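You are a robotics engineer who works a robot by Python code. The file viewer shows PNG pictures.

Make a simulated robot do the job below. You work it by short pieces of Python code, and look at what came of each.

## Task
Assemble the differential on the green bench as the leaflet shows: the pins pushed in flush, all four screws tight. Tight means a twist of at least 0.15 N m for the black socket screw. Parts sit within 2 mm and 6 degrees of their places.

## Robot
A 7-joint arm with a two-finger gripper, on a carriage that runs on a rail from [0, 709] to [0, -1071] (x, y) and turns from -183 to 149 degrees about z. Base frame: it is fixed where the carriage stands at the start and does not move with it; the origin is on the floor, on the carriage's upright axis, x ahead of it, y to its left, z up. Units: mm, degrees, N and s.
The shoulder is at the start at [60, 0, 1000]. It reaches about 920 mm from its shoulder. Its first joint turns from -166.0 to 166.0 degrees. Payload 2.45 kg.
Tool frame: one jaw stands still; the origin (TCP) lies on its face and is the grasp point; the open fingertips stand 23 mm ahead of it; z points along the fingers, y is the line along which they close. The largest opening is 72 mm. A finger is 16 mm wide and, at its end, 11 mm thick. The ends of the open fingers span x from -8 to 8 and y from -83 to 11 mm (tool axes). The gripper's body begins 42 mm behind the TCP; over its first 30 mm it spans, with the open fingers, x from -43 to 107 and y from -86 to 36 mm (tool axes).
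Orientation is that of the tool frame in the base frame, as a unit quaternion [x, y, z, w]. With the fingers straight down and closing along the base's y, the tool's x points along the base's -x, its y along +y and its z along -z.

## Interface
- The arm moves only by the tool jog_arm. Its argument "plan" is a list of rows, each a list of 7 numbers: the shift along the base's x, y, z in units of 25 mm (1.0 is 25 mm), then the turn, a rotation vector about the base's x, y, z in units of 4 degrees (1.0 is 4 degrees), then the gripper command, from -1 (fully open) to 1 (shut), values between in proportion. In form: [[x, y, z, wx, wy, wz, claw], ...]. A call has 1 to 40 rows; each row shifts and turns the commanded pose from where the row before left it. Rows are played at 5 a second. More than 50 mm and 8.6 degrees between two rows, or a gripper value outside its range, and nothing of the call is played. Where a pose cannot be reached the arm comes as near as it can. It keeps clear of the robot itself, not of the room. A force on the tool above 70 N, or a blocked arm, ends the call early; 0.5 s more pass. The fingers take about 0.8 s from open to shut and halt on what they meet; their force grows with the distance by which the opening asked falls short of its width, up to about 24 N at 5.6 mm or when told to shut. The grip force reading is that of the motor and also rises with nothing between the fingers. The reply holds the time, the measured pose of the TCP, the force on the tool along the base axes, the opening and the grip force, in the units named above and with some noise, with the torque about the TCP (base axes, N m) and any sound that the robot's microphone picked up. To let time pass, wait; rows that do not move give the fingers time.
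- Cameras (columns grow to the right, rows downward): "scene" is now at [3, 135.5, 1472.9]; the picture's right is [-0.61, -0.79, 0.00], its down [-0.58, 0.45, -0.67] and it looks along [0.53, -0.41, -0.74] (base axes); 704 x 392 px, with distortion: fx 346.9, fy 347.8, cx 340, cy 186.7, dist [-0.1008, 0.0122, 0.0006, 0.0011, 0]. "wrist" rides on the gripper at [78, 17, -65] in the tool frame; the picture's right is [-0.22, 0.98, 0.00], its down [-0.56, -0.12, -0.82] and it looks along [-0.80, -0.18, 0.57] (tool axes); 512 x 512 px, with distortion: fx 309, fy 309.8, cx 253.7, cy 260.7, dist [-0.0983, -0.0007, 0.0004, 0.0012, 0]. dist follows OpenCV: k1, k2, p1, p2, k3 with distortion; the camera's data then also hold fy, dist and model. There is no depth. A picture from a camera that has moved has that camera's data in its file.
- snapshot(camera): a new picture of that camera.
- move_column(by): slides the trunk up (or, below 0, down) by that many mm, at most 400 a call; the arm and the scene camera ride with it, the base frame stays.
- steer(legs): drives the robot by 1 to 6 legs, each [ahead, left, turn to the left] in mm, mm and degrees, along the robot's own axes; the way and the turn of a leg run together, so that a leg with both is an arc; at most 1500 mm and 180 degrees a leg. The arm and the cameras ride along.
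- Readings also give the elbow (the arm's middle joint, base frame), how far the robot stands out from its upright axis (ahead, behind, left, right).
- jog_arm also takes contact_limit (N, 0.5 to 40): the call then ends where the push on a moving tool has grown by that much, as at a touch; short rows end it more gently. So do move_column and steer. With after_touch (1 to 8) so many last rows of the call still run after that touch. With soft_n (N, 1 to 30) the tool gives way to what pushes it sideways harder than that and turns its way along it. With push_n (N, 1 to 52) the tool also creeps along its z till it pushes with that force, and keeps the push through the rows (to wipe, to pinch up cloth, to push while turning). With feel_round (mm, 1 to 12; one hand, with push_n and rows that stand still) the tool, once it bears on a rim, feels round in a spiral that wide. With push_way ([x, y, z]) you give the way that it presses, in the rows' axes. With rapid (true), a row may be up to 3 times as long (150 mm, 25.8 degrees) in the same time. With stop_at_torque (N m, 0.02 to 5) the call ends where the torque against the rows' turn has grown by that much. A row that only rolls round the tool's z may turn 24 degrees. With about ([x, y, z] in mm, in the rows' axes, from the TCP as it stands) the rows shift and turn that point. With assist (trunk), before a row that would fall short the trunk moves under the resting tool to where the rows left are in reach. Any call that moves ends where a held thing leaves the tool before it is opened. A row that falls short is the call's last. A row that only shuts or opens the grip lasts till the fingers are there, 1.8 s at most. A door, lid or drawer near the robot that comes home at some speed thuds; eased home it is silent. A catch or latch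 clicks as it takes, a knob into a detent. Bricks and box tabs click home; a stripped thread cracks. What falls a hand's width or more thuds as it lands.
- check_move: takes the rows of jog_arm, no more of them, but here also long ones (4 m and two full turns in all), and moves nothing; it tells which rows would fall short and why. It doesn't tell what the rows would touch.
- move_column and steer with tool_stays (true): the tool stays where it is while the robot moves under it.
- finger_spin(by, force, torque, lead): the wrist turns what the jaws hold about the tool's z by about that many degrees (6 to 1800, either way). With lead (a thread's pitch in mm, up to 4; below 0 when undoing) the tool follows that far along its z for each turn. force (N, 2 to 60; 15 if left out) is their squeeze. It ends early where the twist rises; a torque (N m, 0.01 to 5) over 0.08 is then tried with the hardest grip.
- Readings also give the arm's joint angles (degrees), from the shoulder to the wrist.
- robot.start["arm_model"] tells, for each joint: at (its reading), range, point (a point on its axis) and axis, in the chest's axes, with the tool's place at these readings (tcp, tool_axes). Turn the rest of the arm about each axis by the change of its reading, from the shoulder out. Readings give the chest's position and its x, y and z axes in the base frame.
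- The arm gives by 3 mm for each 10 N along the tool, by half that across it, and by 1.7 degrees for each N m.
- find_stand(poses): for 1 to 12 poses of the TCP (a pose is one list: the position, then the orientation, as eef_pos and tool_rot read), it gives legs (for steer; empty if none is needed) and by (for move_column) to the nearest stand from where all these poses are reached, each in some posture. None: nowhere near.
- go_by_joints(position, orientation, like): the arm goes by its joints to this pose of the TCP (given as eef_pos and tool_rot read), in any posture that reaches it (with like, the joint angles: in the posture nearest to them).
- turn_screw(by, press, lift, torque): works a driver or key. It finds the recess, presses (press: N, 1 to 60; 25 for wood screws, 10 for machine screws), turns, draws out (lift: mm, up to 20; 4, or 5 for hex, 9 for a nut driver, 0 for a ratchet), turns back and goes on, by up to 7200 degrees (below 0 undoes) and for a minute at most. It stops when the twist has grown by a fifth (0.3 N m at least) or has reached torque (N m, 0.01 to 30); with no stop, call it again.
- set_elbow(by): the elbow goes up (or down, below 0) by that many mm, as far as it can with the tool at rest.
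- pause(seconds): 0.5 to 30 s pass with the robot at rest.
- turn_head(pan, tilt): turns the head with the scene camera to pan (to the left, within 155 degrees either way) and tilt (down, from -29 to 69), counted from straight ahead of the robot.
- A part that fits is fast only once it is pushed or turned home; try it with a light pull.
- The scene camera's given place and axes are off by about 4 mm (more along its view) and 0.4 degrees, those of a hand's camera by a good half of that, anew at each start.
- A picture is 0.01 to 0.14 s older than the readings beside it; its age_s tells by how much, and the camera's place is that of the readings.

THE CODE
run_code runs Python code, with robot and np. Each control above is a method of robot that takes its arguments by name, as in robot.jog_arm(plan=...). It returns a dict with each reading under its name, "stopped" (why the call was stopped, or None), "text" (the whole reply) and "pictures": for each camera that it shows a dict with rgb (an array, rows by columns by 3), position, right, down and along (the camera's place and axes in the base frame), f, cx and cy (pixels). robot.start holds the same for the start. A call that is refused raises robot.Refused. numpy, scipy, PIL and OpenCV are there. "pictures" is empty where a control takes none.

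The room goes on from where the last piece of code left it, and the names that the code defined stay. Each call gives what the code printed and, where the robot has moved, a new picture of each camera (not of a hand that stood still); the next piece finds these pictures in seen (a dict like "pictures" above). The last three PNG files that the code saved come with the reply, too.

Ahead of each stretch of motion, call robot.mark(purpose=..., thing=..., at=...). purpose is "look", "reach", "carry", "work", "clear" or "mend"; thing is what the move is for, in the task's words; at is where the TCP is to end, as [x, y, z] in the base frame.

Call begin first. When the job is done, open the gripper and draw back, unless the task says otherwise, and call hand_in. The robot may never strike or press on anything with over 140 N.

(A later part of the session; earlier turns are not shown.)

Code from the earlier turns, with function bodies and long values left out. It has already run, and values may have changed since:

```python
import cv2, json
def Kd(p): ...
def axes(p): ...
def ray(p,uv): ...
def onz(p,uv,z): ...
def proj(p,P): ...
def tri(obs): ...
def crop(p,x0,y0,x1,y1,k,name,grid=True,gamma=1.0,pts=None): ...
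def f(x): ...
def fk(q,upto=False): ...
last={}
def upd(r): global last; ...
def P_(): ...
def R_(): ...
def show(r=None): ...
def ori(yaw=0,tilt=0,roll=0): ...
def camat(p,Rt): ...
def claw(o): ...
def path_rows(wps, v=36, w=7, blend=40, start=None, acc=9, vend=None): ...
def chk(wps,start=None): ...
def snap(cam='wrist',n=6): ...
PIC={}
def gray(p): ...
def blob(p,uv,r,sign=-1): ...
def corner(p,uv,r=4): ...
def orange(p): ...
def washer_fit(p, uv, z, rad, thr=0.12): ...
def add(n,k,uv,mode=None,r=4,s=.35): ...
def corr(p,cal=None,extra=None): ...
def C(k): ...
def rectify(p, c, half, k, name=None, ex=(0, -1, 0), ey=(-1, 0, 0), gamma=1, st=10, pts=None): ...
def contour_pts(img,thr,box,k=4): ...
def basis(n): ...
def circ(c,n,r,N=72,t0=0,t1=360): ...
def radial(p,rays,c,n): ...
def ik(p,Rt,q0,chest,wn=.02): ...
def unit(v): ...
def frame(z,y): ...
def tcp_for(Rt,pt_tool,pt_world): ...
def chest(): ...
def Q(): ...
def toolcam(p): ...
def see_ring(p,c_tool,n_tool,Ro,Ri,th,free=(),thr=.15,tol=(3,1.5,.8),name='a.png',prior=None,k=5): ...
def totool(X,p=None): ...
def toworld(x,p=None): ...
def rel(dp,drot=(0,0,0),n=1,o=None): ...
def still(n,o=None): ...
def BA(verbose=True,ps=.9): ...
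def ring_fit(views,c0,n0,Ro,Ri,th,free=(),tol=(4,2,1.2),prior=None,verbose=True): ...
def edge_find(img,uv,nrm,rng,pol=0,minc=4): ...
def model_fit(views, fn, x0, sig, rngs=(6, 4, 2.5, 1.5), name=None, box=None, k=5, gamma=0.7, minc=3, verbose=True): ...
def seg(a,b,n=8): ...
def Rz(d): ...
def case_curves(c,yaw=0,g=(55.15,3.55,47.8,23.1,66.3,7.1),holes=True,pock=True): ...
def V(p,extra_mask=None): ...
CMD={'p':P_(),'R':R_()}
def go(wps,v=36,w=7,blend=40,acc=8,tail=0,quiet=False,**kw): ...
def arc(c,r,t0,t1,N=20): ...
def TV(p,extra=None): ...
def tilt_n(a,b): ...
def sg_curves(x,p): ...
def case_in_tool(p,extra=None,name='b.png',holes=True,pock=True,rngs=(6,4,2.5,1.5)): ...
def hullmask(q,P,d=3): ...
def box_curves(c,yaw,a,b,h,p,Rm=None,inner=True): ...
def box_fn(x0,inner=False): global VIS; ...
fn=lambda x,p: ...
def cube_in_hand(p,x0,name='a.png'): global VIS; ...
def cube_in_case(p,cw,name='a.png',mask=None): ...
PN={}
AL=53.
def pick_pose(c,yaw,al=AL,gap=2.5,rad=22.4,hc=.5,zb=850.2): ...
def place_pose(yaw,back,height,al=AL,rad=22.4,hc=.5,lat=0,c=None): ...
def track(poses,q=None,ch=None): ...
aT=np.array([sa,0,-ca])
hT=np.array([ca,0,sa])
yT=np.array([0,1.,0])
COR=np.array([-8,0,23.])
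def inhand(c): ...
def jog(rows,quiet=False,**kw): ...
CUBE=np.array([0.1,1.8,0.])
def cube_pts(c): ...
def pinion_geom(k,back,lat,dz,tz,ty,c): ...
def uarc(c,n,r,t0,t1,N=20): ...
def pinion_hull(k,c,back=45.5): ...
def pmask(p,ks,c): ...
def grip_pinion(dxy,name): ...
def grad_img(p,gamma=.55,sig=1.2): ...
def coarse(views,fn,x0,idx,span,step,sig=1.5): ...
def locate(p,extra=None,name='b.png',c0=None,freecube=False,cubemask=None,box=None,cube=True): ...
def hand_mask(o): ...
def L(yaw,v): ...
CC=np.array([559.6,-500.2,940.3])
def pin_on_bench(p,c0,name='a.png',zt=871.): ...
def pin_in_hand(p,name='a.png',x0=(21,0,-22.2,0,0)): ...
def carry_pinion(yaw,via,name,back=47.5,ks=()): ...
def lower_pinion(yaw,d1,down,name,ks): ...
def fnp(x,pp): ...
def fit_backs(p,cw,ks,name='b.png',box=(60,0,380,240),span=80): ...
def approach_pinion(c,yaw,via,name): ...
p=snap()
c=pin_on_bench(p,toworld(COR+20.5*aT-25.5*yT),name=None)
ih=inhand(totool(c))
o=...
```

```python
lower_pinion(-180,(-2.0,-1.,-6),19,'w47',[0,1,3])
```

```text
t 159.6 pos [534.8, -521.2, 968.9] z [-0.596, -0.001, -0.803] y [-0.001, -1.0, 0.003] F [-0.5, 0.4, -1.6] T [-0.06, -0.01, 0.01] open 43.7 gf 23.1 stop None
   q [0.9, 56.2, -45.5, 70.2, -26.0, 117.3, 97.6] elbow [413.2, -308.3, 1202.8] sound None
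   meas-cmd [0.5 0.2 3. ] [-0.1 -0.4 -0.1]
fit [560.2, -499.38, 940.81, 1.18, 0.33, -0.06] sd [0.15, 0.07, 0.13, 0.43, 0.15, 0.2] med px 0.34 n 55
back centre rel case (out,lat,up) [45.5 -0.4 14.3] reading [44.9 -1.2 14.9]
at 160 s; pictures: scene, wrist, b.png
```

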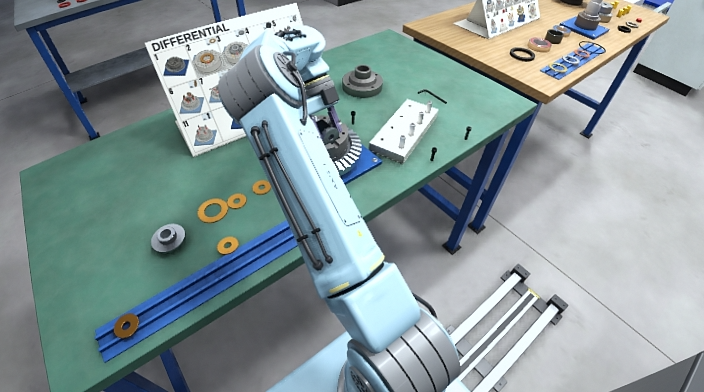

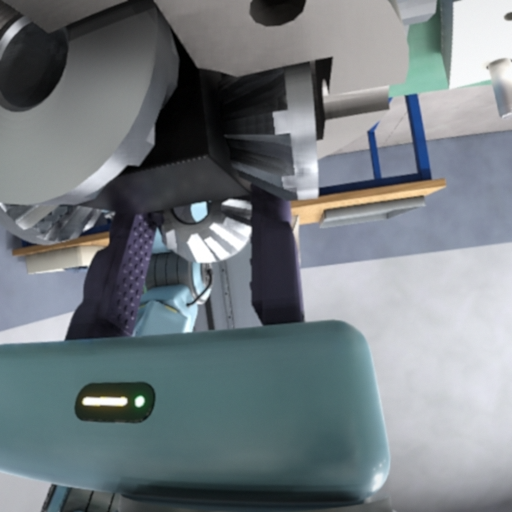

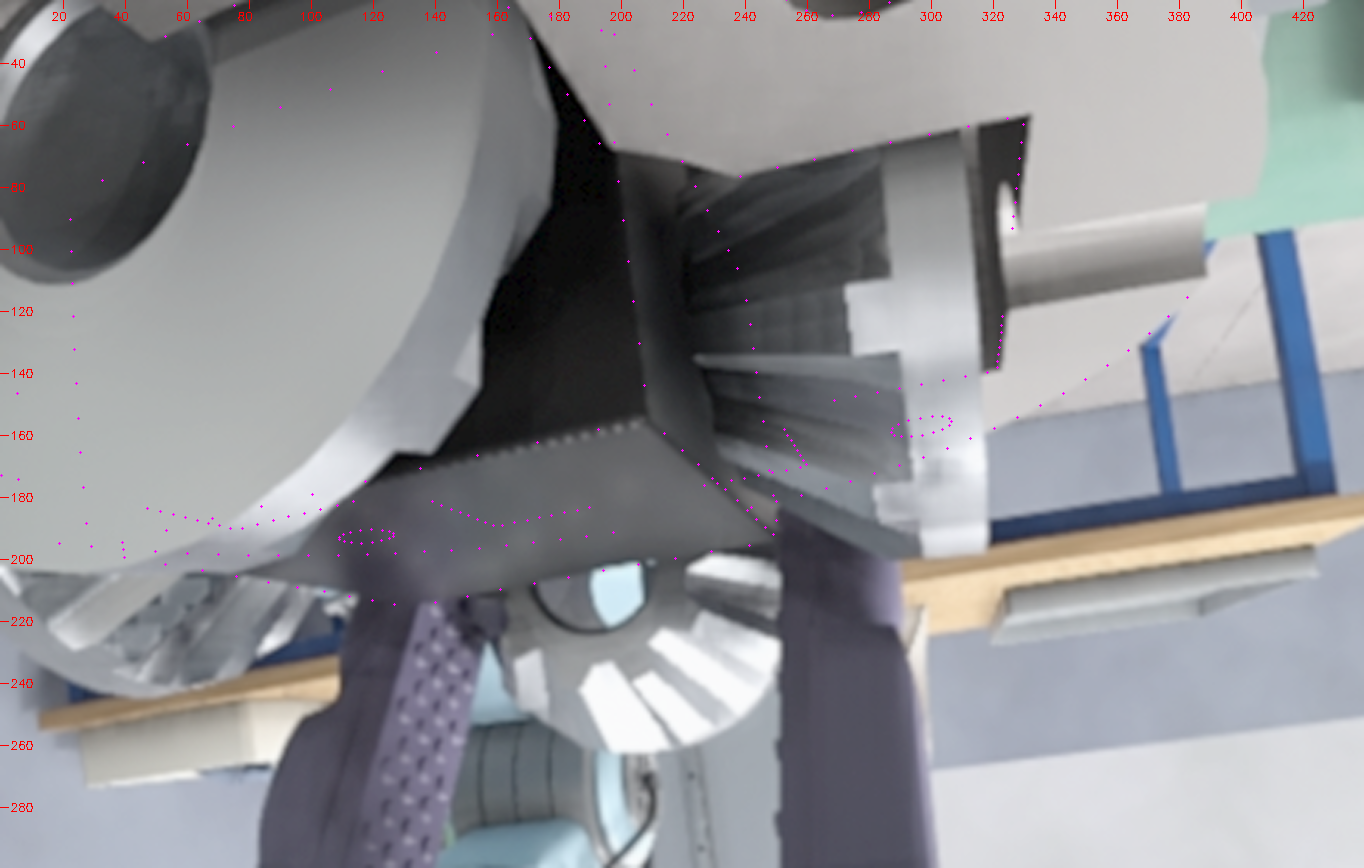

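```python
r=jog(rel(L(-180,(-.8,0,-1.5)),n=2)+still(1),contact_limit=3)
robot.mark(purpose='clear',thing='pinion',at=[570,-520,1025])
r=jog(still(3,51))
p0=CMD['p']
r=go([(p0+L(-180,(0,1.5,22)),None,None),(np.array([575,-520,1022]),ori(-170,-8),54)],v=22,acc=7,tail=1,blend=12)
p=PIC['w48']=snap();PIC['s48']=snap('scene')
x=locate(p,extra=pmask(p,[0,1,2,3],CC),cubemask=pmask(p,[0],CC),freecube=True,name='a.png');cw=x[:3]
fit_backs(p,cw,[0,3]);
```

```text
t 160.4 pos [535.1, -520.5, 965.8] z [-0.598, -0.001, -0.802] y [-0.001, -1.0, 0.003] F [-0.1, 0.5, -0.5] T [-0.03, -0.02, 0.02] open 43.7 gf 23.2 stop None
   q [0.9, 56.3, -45.5, 70.3, -25.8, 117.0, 97.7] elbow [412.7, -306.5, 1197.9] sound None
   meas-cmd [-0.   0.9  1.4] [-0.1 -0.3 -0.1]
t 161.4 pos [535.2, -522.1, 966.3] z [-0.598, -0.001, -0.802] y [-0.001, -1.0, 0.003] F [0.5, -2.5, 2.0] T [0.0, -0.01, 0.06] open 51.0 gf 0.0 stop None
   q [0.9, 56.3, -45.5, 70.1, -25.9, 117.2, 97.7] elbow [412.7, -306.5, 1197.9] sound None
   meas-cmd [ 0.1 -0.7  1.9] [-0.1 -0.3 -0.1]
t 163.8 pos [575.9, -521.2, 1024.5] z [0.14, 0.024, -0.99] y [0.176, -0.984, 0.001] F [0.1, -0.2, 0.0] T [-0.02, -0.04, 0.02] open 53.8 gf 0.0 stop None
   q [0.8, 37.6, -42.2, 86.4, 14.0, 73.2, 98.3] elbow [330.4, -305.1, 1300.8] sound None
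   meas-cmd [ 0.9 -1.2  2.5] [-0.  -0.2  0.1]
fit [558.7, -501.19, 939.94, 0.62, 1.12, 0.47] sd [0.07, 0.06, 0.15, 0.19, 0.13, 0.32] med px 0.19 n 165
0 back 44.5 lat 0.2 dz -0.2 lean 3.6 deg yaw 1.0 deg; top at 43.1, bottom at 45.9
3 back 43.9 lat 0.1 dz -0.3 lean 3.1 deg yaw -0.4 deg; top at 42.7, bottom at 45.2
at 164 s; pictures: scene, wrist, a.png, b.png
```

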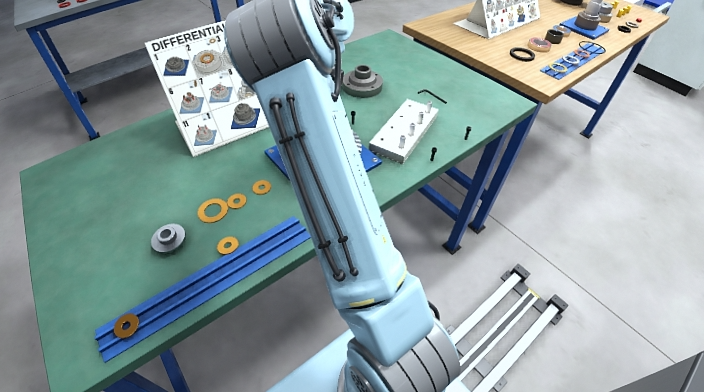

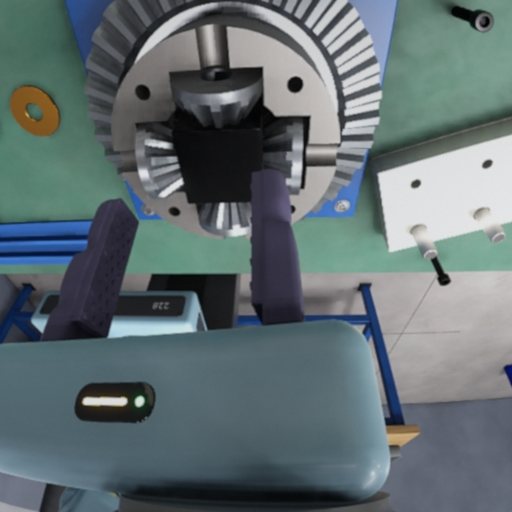

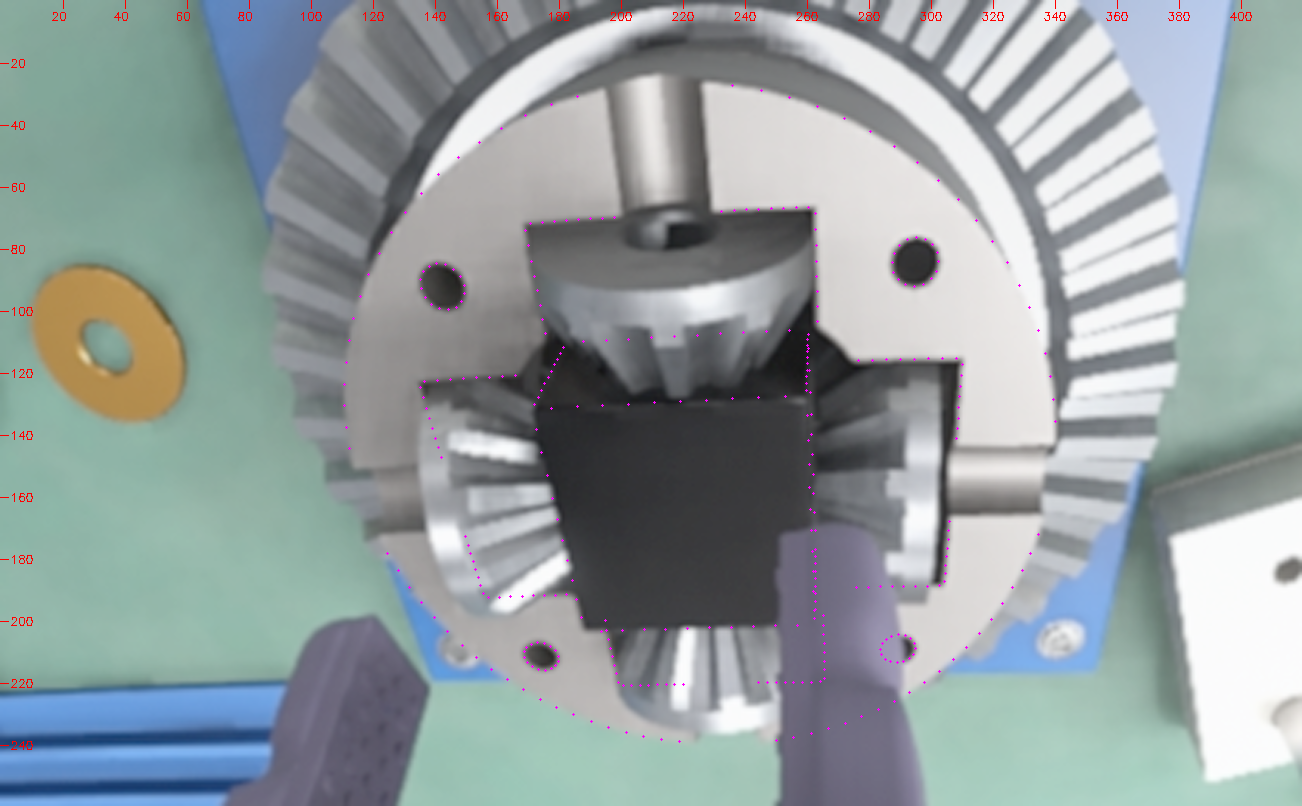

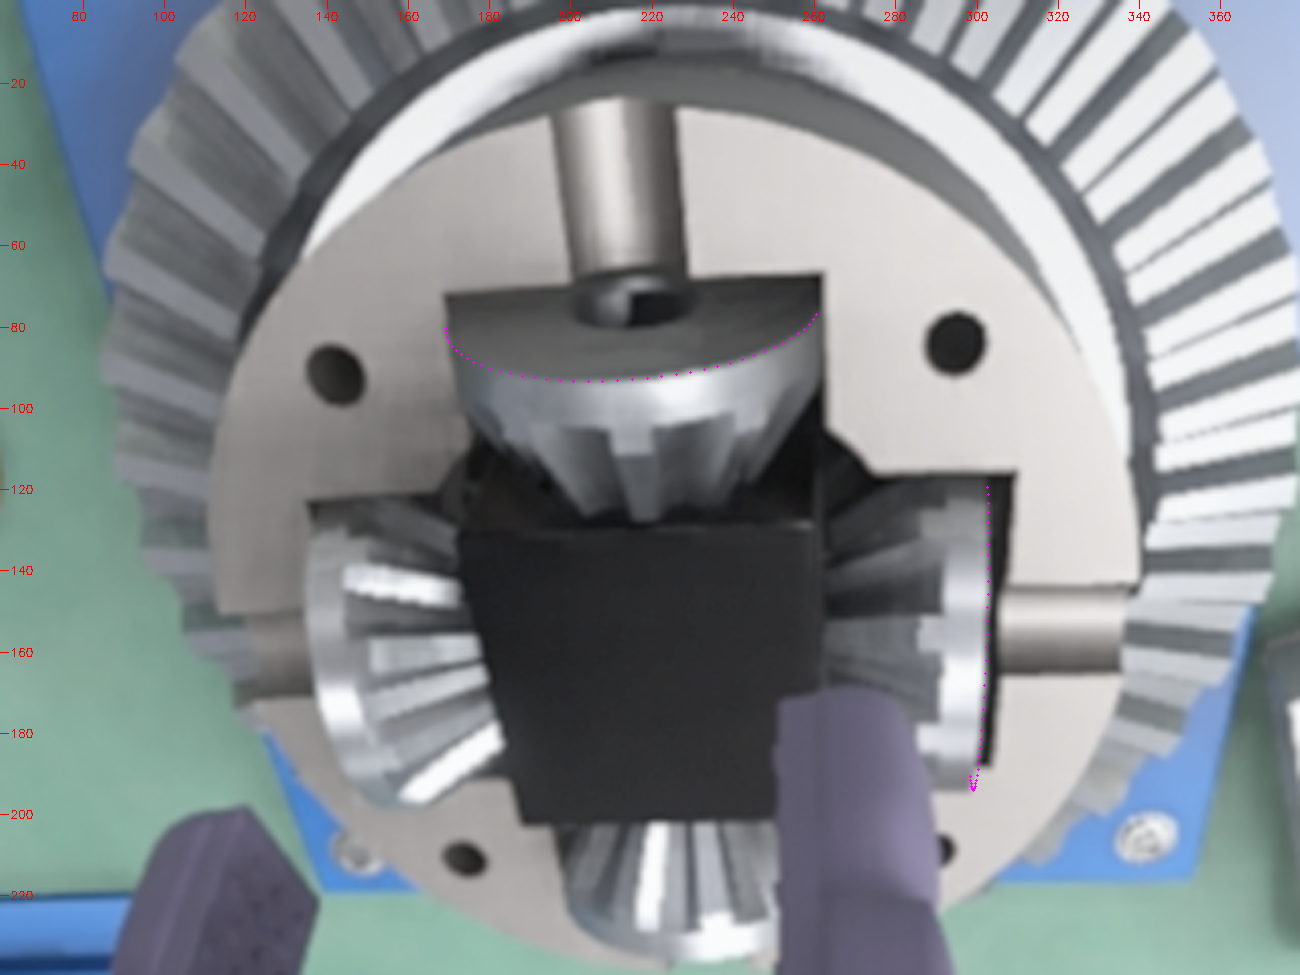

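```python
CUBE[:]=[.5,1.1,.2]
WS={'wB':np.array([568.,-325.5,851]),'wA':np.array([565.,-257,851]),'wC':np.array([464.6,-187.5,853]),'wR':np.array([411.3,42,864.5])}
def washer_seen(p,c0,n0=(0,0,1),name='a.png',free=('Ro',),zs=.3,ns=.01,thr=.18):
    q=V(p);uv=proj(q,circ(c0,n0,29));box=(uv[:,0].min(),uv[:,1].min(),uv[:,0].max(),uv[:,1].max())
    pts=contour_pts(orange(p),thr,box);ij=np.clip(pts.round().astype(int),0,511);pts=pts[~q['mask'][ij[:,1],ij[:,0]]]
    c,n,d=ring_fit([(q,pts)],np.array(c0,float),n0,22.6,7.2,1.2,free=free,prior=[8,8,zs,ns,ns,.005,.3,.005],tol=(5,3,1.5,.7))
    if name: crop(q,*box,6,name,pts=proj(q,np.vstack([circ(c,n,d[0]),circ(c,n,d[1])])))
    return c,n
def approach_washer(c,yaw,via,name,al=AL,n0=(0,0,1),zb=850.2,**kw):
    pg,Rg=pick_pose(c,yaw,al=al,gap=4,zb=zb)
    wps=via+[(pg+[0,0,60],Rg,55),(pg+[0,0,12],Rg,55)]
    t=chk(wps);print(t)
    if not t.startswith('every'): return None
    robot.mark(purpose='reach',thing='small washer',at=pg.tolist())
    go(wps,v=32,tail=1)
    PIC[name]=snap()
    c,n=washer_seen(PIC[name],c,n0,**kw);pg2,_=pick_pose(c,yaw,al=al,gap=4,zb=zb);print(pg2-P_(),pg2-CMD['p'])
    return c,(pg2-.4*P_()-.6*CMD['p'])[:2]
o=approach_washer(WS['wB'],-178,[((565,-400,1015),ori(-172,-25),55),((555,-345,965),ori(-178,-48),55)],'w49')
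PIC['s49']=snap('scene');crop(PIC['s49'],200,100,400,280,6,'b.png')
```

```text
every row is in reach
t 167.4 pos [556.7, -352.6, 884.1] z [0.801, 0.03, -0.599] y [0.035, -0.999, -0.003] F [-0.1, 0.3, 0.4] T [-0.02, 0.0, -0.03] open 53.8 gf 0.0 stop None
   q [-11.5, 39.6, -30.3, 134.7, 134.1, 60.0, 10.7] elbow [342.5, -239.4, 1290.2] sound None
   meas-cmd [ 0.8 -0.3  1.7] [ 0.2 -0.2 -0. ]
ring c [565.02, -325.42, 851.02] n [0.004, -0.001, 1.0] Ro,Ri,th [22.87, 7.62, 1.2] rms 0.08 1205 1205
[ -3.8   0.3 -13.7] [ -3.    0.1 -12. ]
at 167 s; pictures: scene, wrist, a.png, b.png
```

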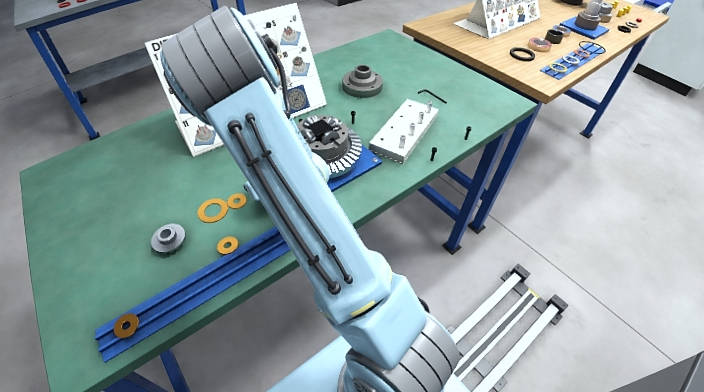

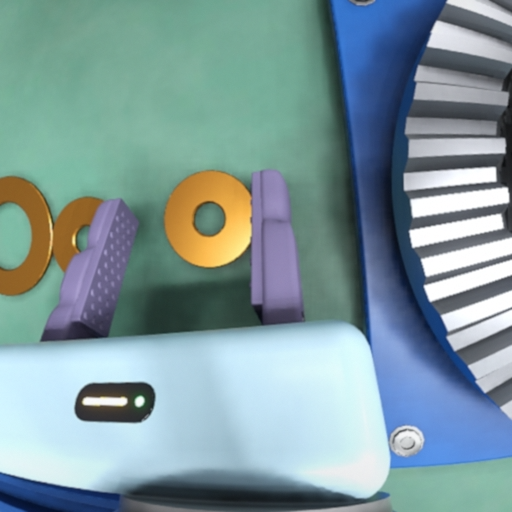

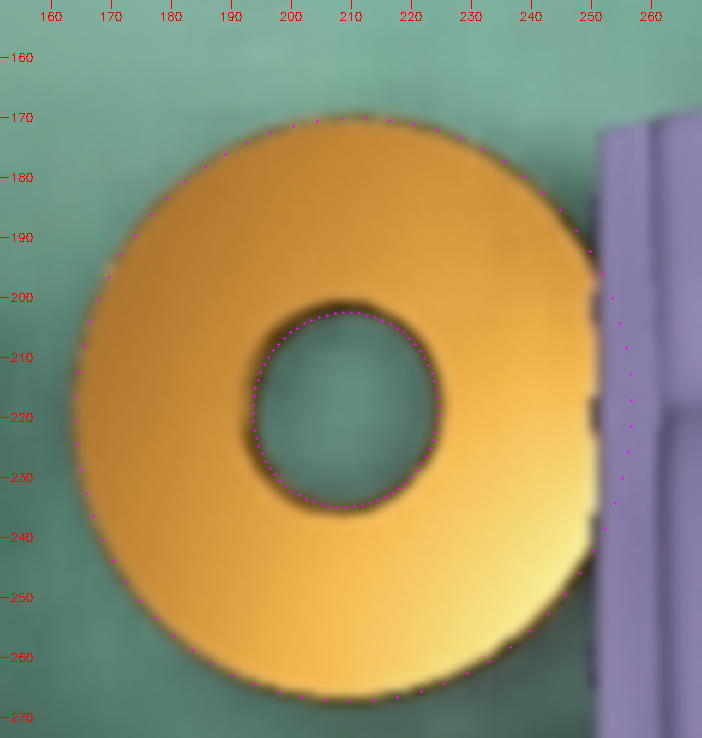

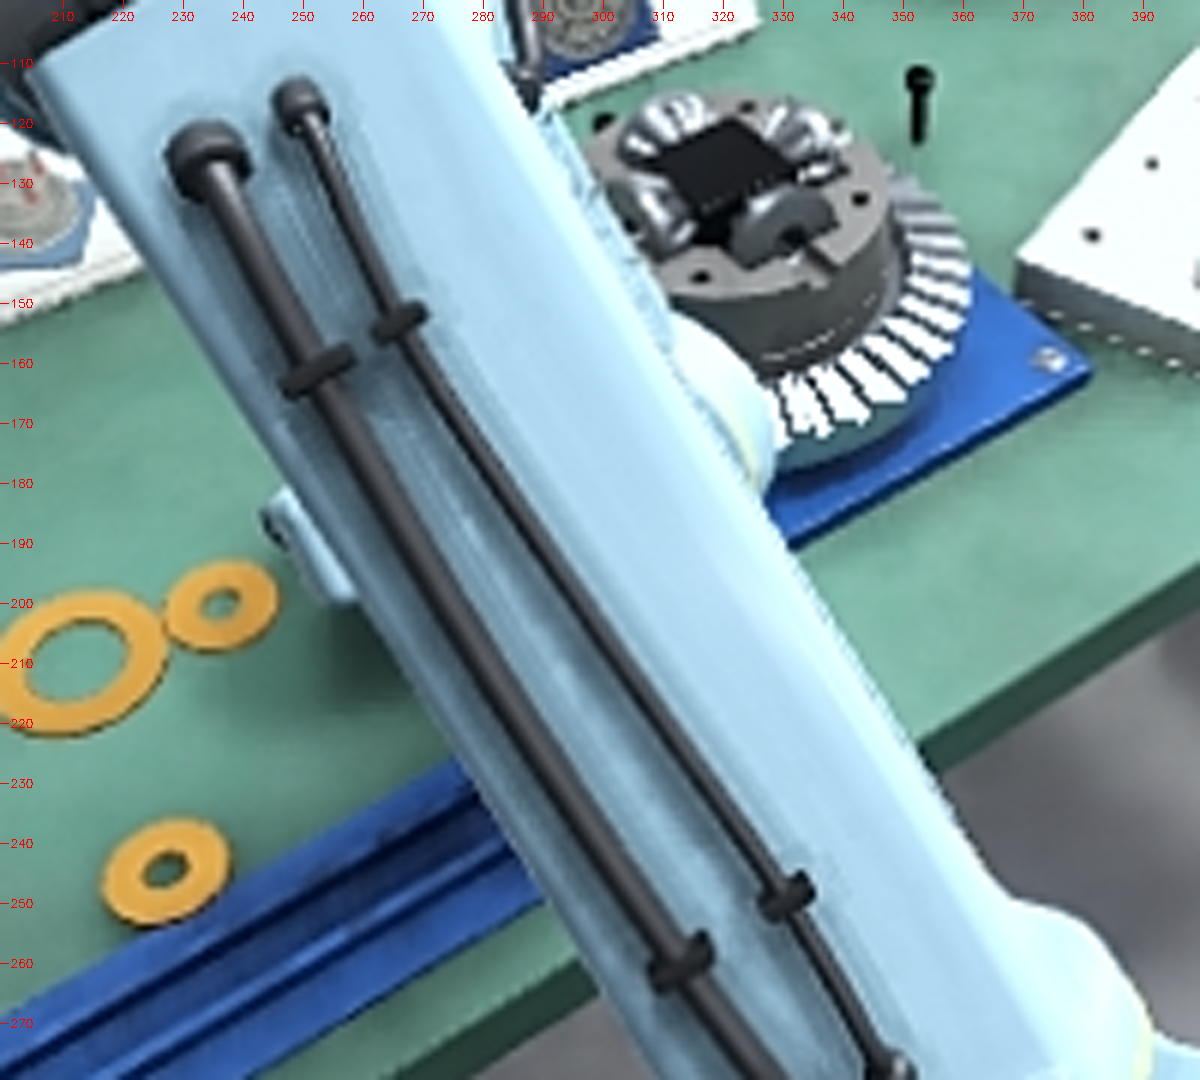

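```python
def touch_down(dxy,d1=7,d2=10):
    return jog(rel((dxy[0],dxy[1],-d1),n=2)+rel((0,0,-d2),n=7),contact_limit=2.5)
def washer_in_hand(p,x0=(1,0,-22.6),name='a.png',n0=None,free=(),prior=(1.5,5,1.5)):
    q=TV(p);c0=COR+x0[0]*aT+x0[1]*hT+x0[2]*yT;n0=aT if n0 is None else n0
    uv=proj(q,circ(c0,n0,28));box=(uv[:,0].min(),uv[:,1].min(),uv[:,0].max(),uv[:,1].max())
    pts=contour_pts(orange(p),.18,box);ij=np.clip(pts.round().astype(int),0,511);pts=pts[~q['mask'][ij[:,1],ij[:,0]]]
    c,n,d=ring_fit([(q,pts)],c0,n0,22.85,7.55,1.2,free=free,prior=[4,4,4,.3,.3,.005,.3,.005],tol=(5,3,1.5,.7),verbose=False)
    if name: crop(q,*box,5,name,pts=proj(q,np.vstack([circ(c,n,d[0]),circ(c,n,d[1])])))
    print('washer in hand a,h,y',inhand(c),'pitch %.1f roll %.1f deg'%(np.degrees(np.arctan2(n@hT,n@aT)),np.degrees(np.arctan2(n@yT,n@aT))))
    return c,n
r=touch_down(o[1])
c,n=washer_in_hand(snap(),(1,0,-26.5));print(toworld(COR))
```

```text
t 169.8 pos [554.2, -350.9, 871.6] z [0.801, 0.03, -0.599] y [0.035, -0.999, -0.003] F [-0.5, 0.5, 0.3] T [0.0, 0.02, 0.0] open 53.8 gf 0.0 stop stopped in row 9: the force on the tool changed by as much as was asked; the commanded pose now lies on the row's line, as far along as the tool got
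   q [-11.2, 41.8, -30.0, 135.1, 134.5, 62.9, 8.9] elbow [353.2, -239.7, 1277.4] sound None
   meas-cmd [1.6 1.3 0. ] [ 0.2 -0.2 -0. ]
washer in hand a,h,y [  1.3   0.7 -25.9] pitch 0.6 roll 0.6 deg
[ 567.8 -350.4  851.4]
at 170 s; pictures: scene, wrist, a.png
```

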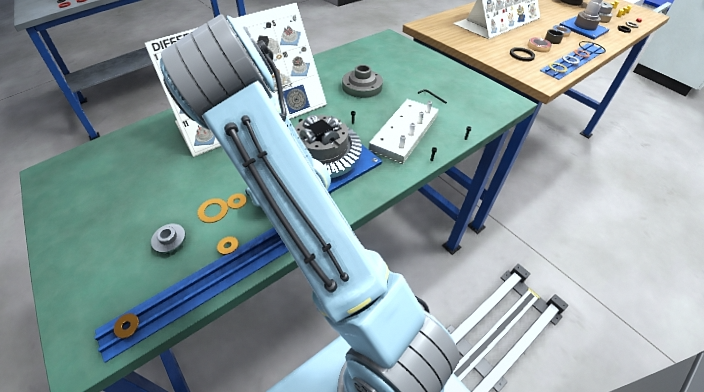

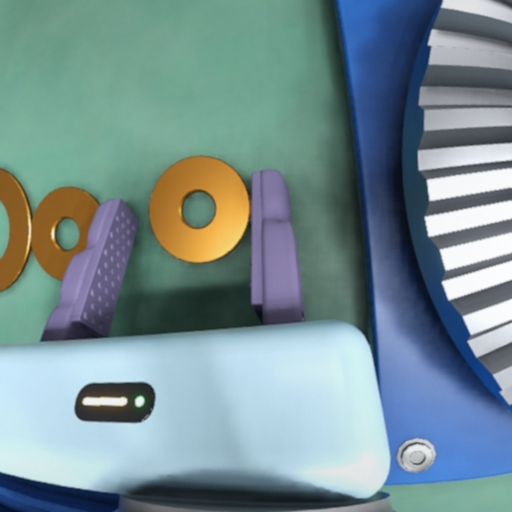

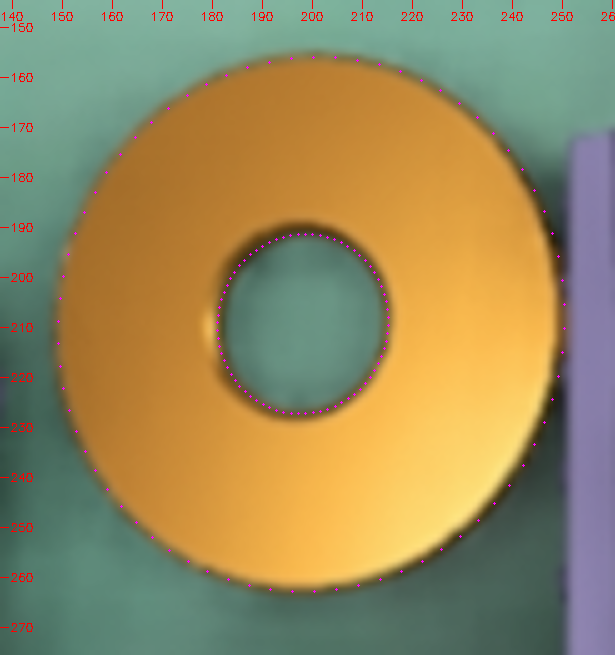

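```python
def pinch_washer(o=41):
    keep=CMD['p'].copy(),CMD['R']
    r=jog(still(2)+still(1,50)+still(1,46)+still(3,o),push_n=2.5,push_way=[0,0,-1])
    CMD.update(p=np.r_[keep[0][:2],P_()[2]-.5],R=keep[1]);return r
r=pinch_washer();print(r['text'][-300:])
robot.mark(purpose='carry',thing='small washer',at=place_pose(180,46,10)[0].tolist())
r=go([(CMD['p']+[0,0,22],None,None)],v=10,acc=4,tail=1)
PIC['w50']=snap();c,n=washer_in_hand(PIC['w50'])
```

```text
t 171.8 pos [554.2, -350.9, 871.6] z [0.801, 0.028, -0.599] y [0.034, -0.999, -0.001] F [0.1, -0.2, 2.7] T [0.02, 0.01, -0.01] open 44.3 gf 14.9 stop None
   q [-11.2, 41.9, -30.0, 135.1, 134.5, 63.0, 8.9] elbow [353.2, -239.7, 1277.4] sound None
   meas-cmd [0. 0. 0.] [0. 0. 0.]
he tool's z of: [200.0, -230.0]
trunk travel left (down, up): [-481.0, 109.0]
robot x, y, heading: [-1.1, -276.4, 0.0]
stands out: [577.0, 228.0, 1196.0, 1004.0]
chest position: [-0.2, -275.8, 997.3]
chest axes: [[1.0, 0.0, 0.0001], [0.0, 1.0, 0.0], [-0.0001, 0.0, 1.0]]
head pan, tilt: [-37.9, 47.7]
t 172.9 pos [555.0, -353.1, 891.5] z [0.799, 0.028, -0.601] y [0.034, -0.999, -0.001] F [0.2, -0.3, -0.4] T [-0.02, 0.02, 0.01] open 44.3 gf 15.3 stop None
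   q [-11.6, 38.3, -30.7, 135.0, 133.7, 58.8, 11.3] elbow [336.8, -237.2, 1295.7] sound None
   meas-cmd [ 2.4 -0.9 -1.6] [ 0.1 -0.1 -0.1]
washer in hand a,h,y [  1.7   0.5 -22.2] pitch 1.6 roll 0.8 deg
at 173 s; pictures: scene, wrist, a.png
```

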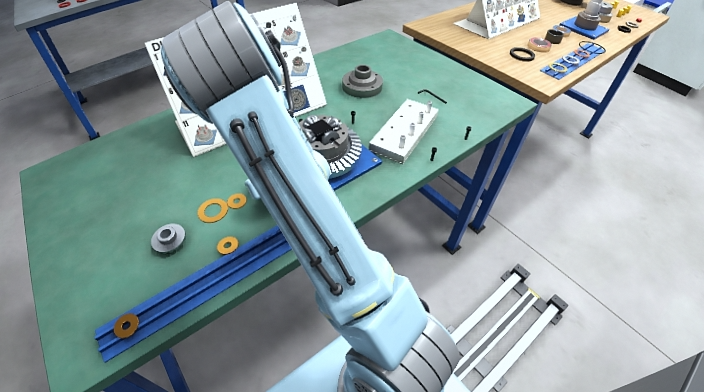

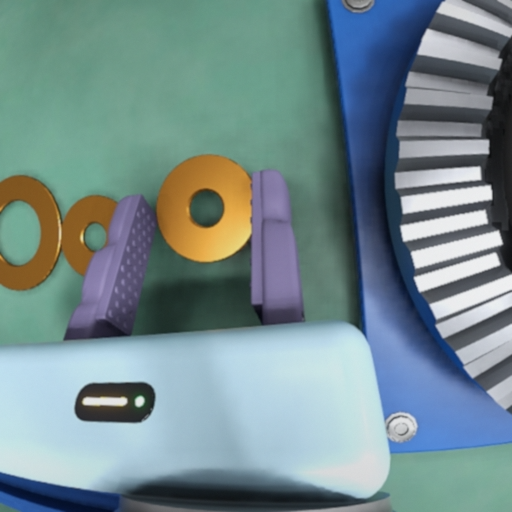

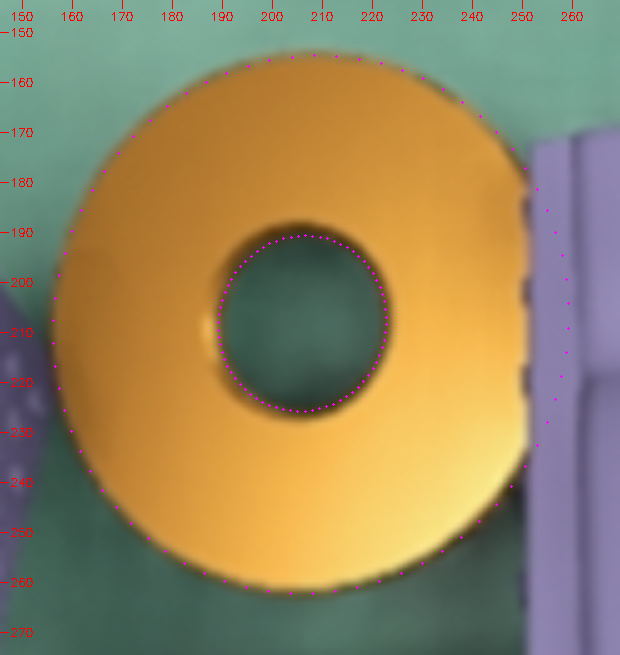

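```python
WT=COR+1.2*aT+.5*hT-22.2*yT
def washer_pose(yaw,r,height,tilt,lat=0):
    Rt=ori(yaw,tilt);return tcp_for(Rt,WT,CC+L(yaw,(r,lat,height))),Rt
def report_washer(yaw,name,ks=(0,1,2,3),fit=True):
    p=PIC[name]=snap();wm=cv2.dilate((orange(p)>.18).astype(np.uint8),np.ones((5,5)))>0
    x=locate(p,extra=pmask(p,ks,CC)|wm,cubemask=pmask(p,[k for k in ks if (k*90-yaw)%360==180],CC),freecube=False,box=(0,0,440,300));cw=x[:3]
    a=Rz(-yaw).apply(toworld(WT)-cw);b=Rz(-yaw).apply(CMD['p']+CMD['R'].apply(WT)-CC);m=Rz(-yaw).apply(toworld(WT)-CC)
    print('washer centre rel case (out,lat,up): cam',a,'reading',m,'cmd',b)
    if fit: washer_in_hand(p,(1.5,.5,-22.2))
    return a,m,b
def carry_washer(yaw,via,name):
    pp,Rq=washer_pose(yaw,53,31,27)
    wps=via+[(pp+L(yaw,(3,0,48)),ori(yaw,22),None),(pp,Rq,None)]
    t=chk(wps);print(t)
    if not t.startswith('every'): return None
    robot.mark(purpose='carry',thing='small washer',at=washer_pose(yaw,46.3,10,35)[0].tolist())
    go(wps,v=26,w=6,acc=6,tail=2)
    return report_washer(yaw,name)
o=carry_washer(-180,[((545,-365,985),ori(-180,-25),None)],'w51')
```

```text
every row is in reach
t 177.7 pos [523.2, -521.2, 987.4] z [-0.451, -0.004, -0.892] y [0.003, -1.0, 0.003] F [0.0, 0.6, 0.1] T [-0.03, -0.01, 0.01] open 44.3 gf 15.5 stop None
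   q [3.0, 46.6, -38.3, 78.2, -21.2, 102.6, 108.0] elbow [373.5, -317.1, 1255.9] sound None
   meas-cmd [ 0.3  1.2 -1. ] [-0.2 -0.2  0.2]
fit [559.98, -501.26, 941.02, 0.61, 1.08, 0.2] sd [0.18, 0.1, 0.1, 0.13, 0.11, 0.12] med px 0.26 n 78
washer centre rel case (out,lat,up): cam [53.1 -2.2 29.1] reading [52.7 -1.1 29.8] cmd [53. -0. 31.]
washer in hand a,h,y [ -1.5   1.  -23.3] pitch 0.4 roll -0.8 deg
at 178 s; pictures: scene, wrist, b.png, a.png
```

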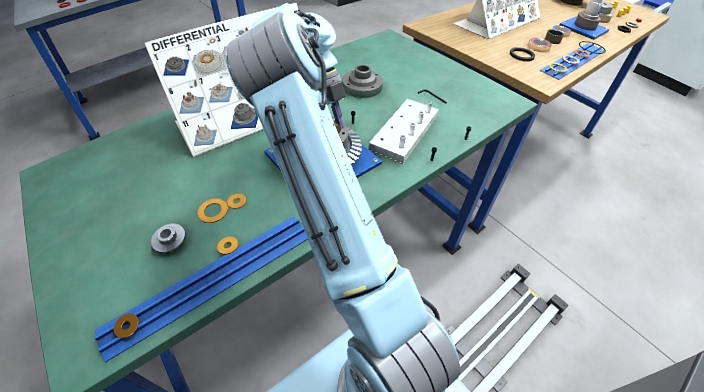

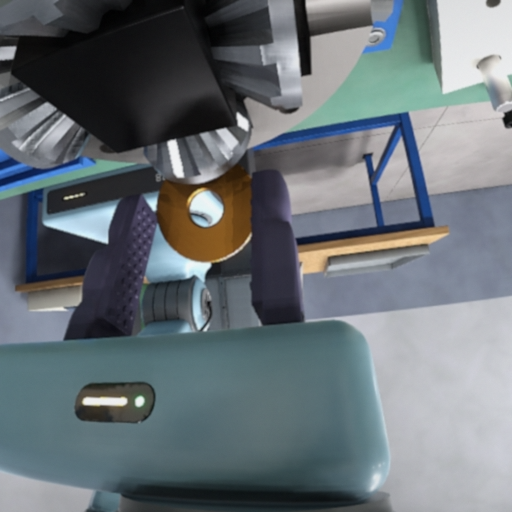

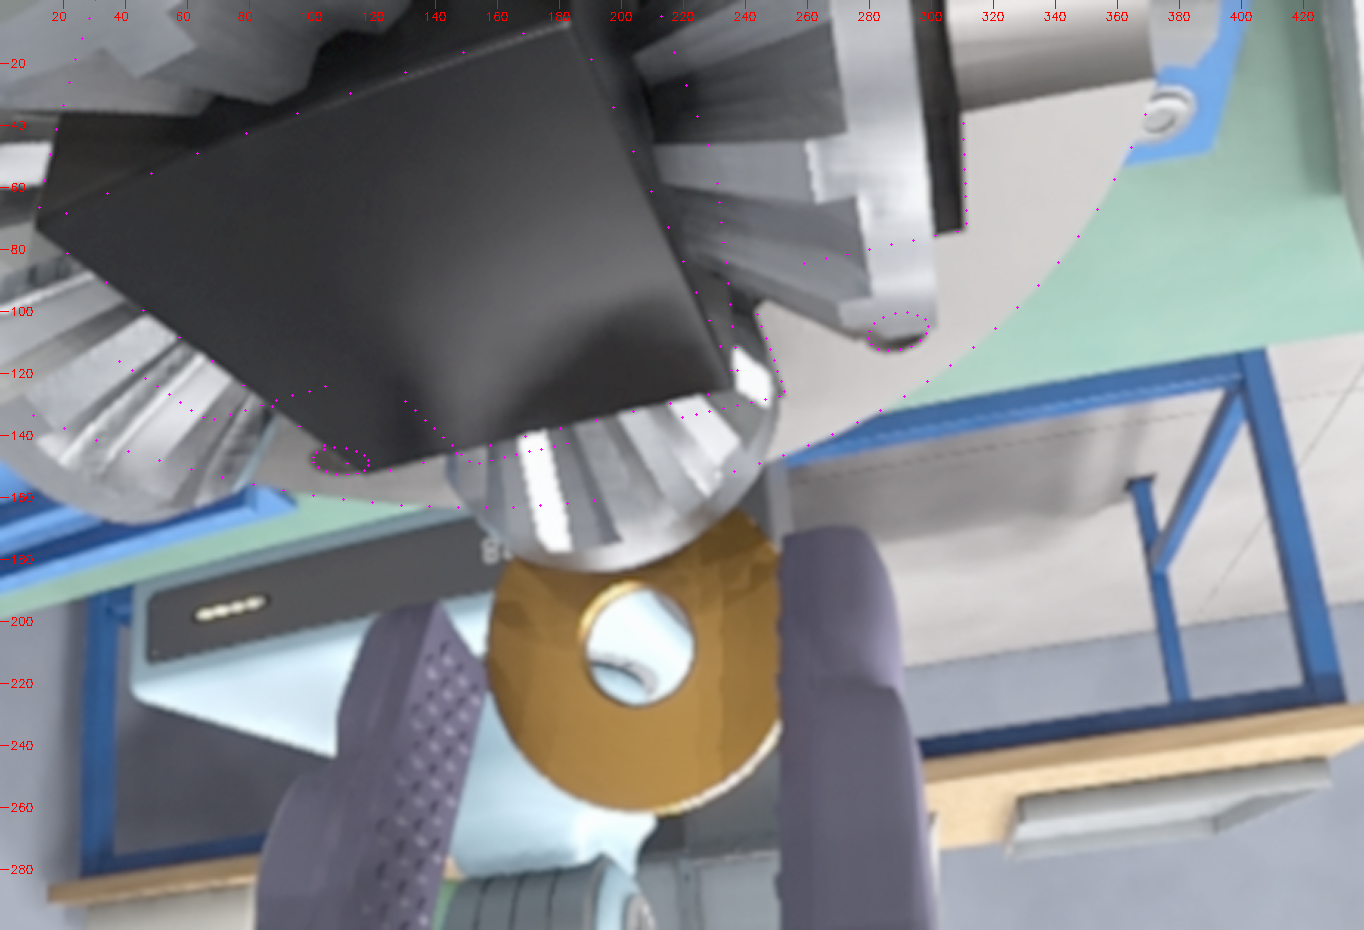

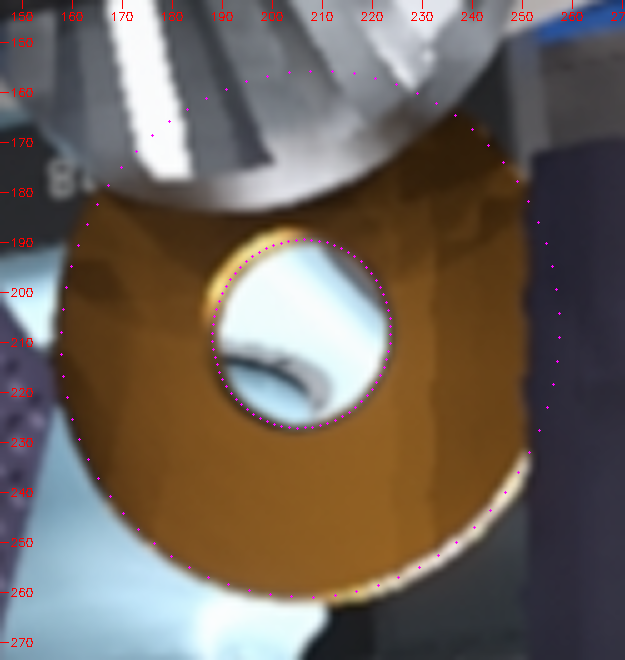

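```python
def through(poses,o=None):
    rows=[];p0,r0=CMD['p'],CMD['R']
    for p,Rt,n in poses:
        rows+=rel(p-p0,np.degrees((Rt*r0.inv()).as_rotvec()),n,o);p0,r0=p,Rt
    return rows
def insert_washer(yaw,o,name,path=((48.2,26,27,4),(47.2,17,31,5),(46.4,10,36,5)),lim=4.5):
    a,m,b=o;off=.35*(a-b)+.15*(m-b)
    rows=through([(*washer_pose(yaw,r-off[0],h-off[2],t,-off[1]),n) for r,h,t,n in path])+still(1)
    jog(rows,contact_limit=lim)
    return report_washer(yaw,name)
o2=insert_washer(-180,o,'w52')
```

```text
t 180.9 pos [531.7, -522.3, 964.2] z [-0.584, -0.001, -0.812] y [-0.003, -1.0, 0.003] F [0.8, -0.2, 3.5] T [0.15, 0.05, 0.01] open 44.3 gf 15.6 stop None
   q [4.2, 53.4, -37.6, 71.3, -28.8, 113.7, 103.8] elbow [401.8, -325.6, 1213.8] sound None
   meas-cmd [-0.3  1.  -1.3] [-0.2 -0.3 -0.2]
fit [559.87, -501.02, 940.42, 0.51, 1.17, 0.12] sd [0.09, 0.05, 0.07, 0.14, 0.08, 0.12] med px 0.34 n 71
washer centre rel case (out,lat,up): cam [46.8 -0.9  9.2] reading [46.5 -0.1  9.4] cmd [46.4  0.9 10.8]
washer in hand a,h,y [  2.    0.4 -21.6] pitch 10.1 roll -8.4 deg
at 181 s; pictures: scene, wrist, b.png, a.png
```

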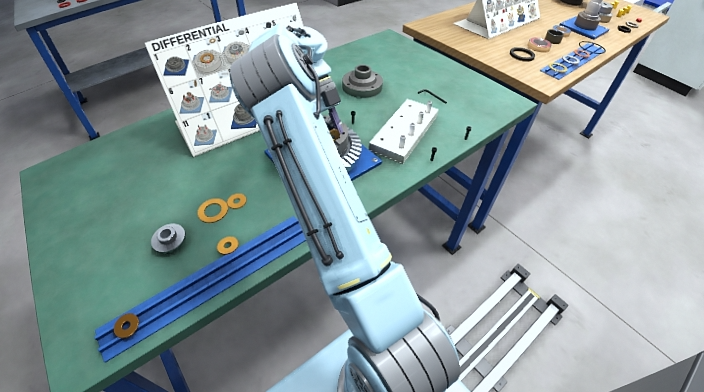

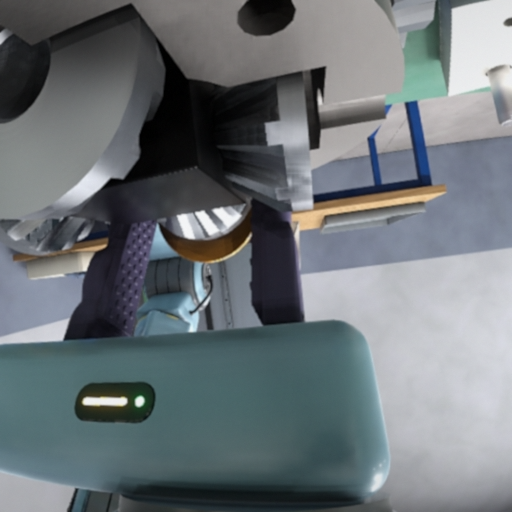

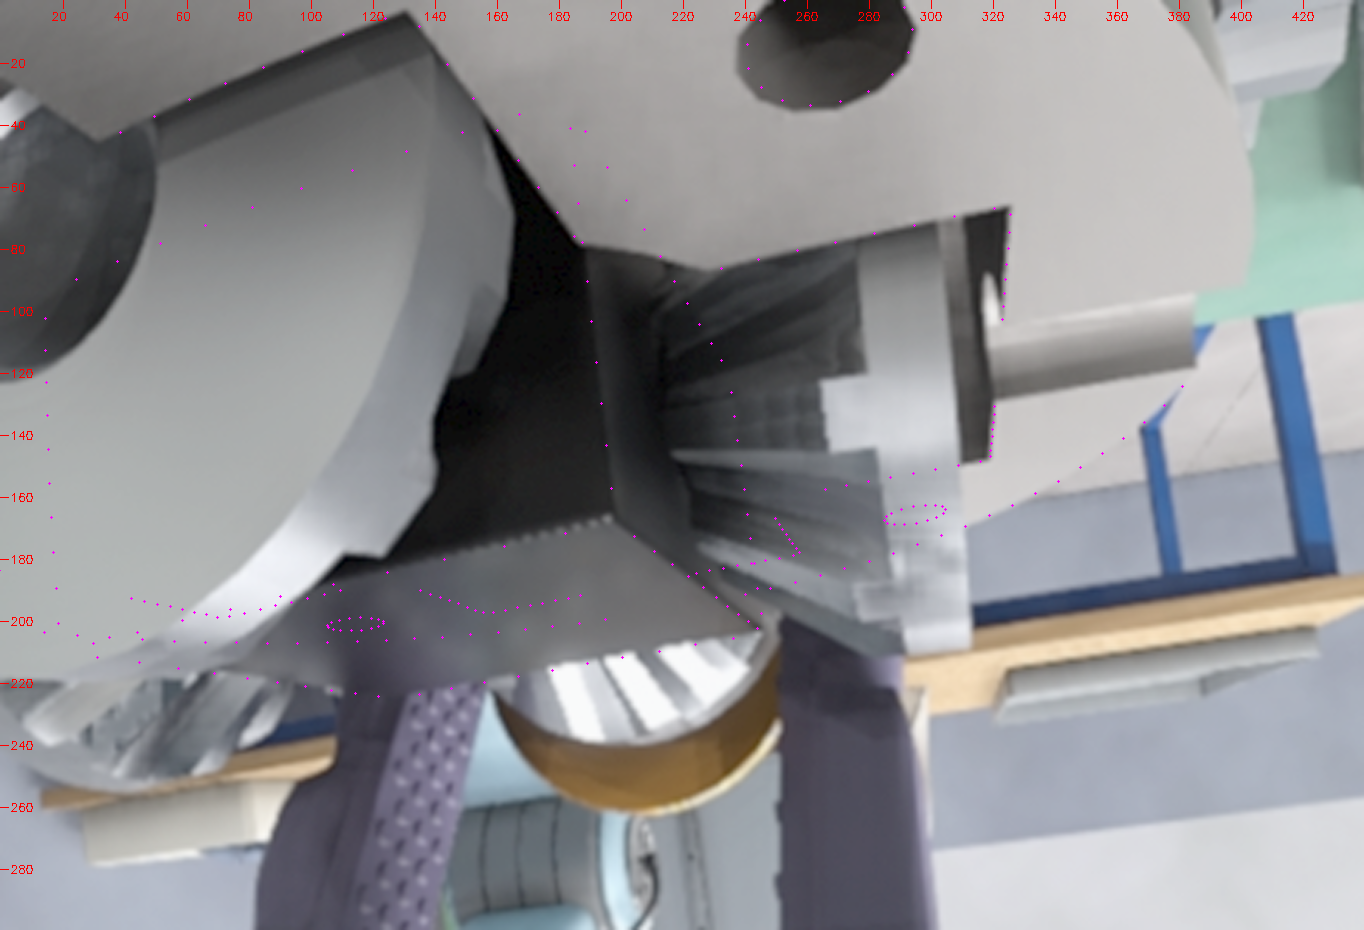

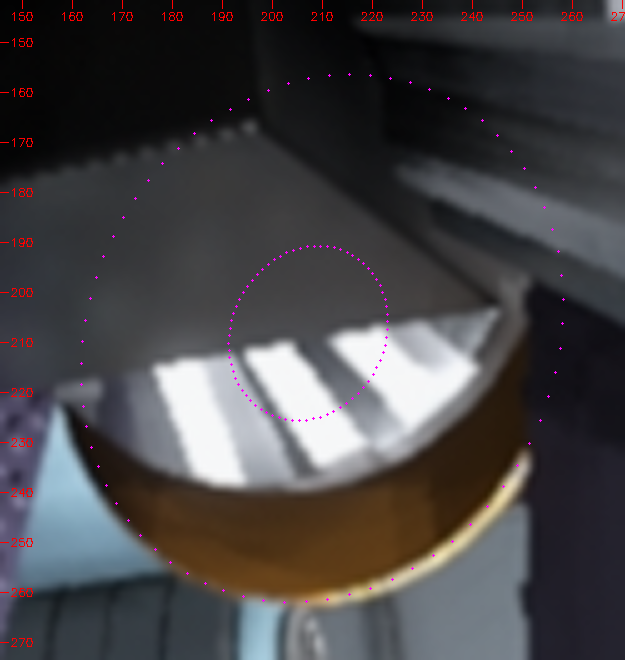

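```python
def release_washer(yaw,name):
    robot.mark(purpose='clear',thing='small washer',at=(CC+L(yaw,(45,11,63))).tolist())
    r=jog(rel((0,0,.8),n=1,o=50)+still(2,52),quiet=True)
    p0=CMD['p']
    r=go([(p0+L(yaw,(0,1.5,25)),None,52),(CC+L(yaw,(40,11,63)),ori(yaw,0),40)],v=20,acc=7,tail=1,blend=12)
    p=PIC[name]=snap()
    crop(p,100,40,380,260,4.5,'a.png',gamma=.7)
    return p
p=release_washer(-180,'w53')
```

```text
t 185.1 pos [519.8, -511.2, 1003.7] z [0.008, -0.004, -1.0] y [-0.006, -1.0, 0.004] F [-0.4, 1.6, 0.2] T [0.02, 0.02, 0.0] open 40.6 gf 0.1 stop None
   q [1.1, 33.1, -38.4, 96.1, 4.6, 68.9, 114.1] elbow [303.4, -305.0, 1320.2] sound None
   meas-cmd [0.2 0.  0.4] [-0.2 -0.5 -0.3]
at 185 s; pictures: scene, wrist, a.png
```

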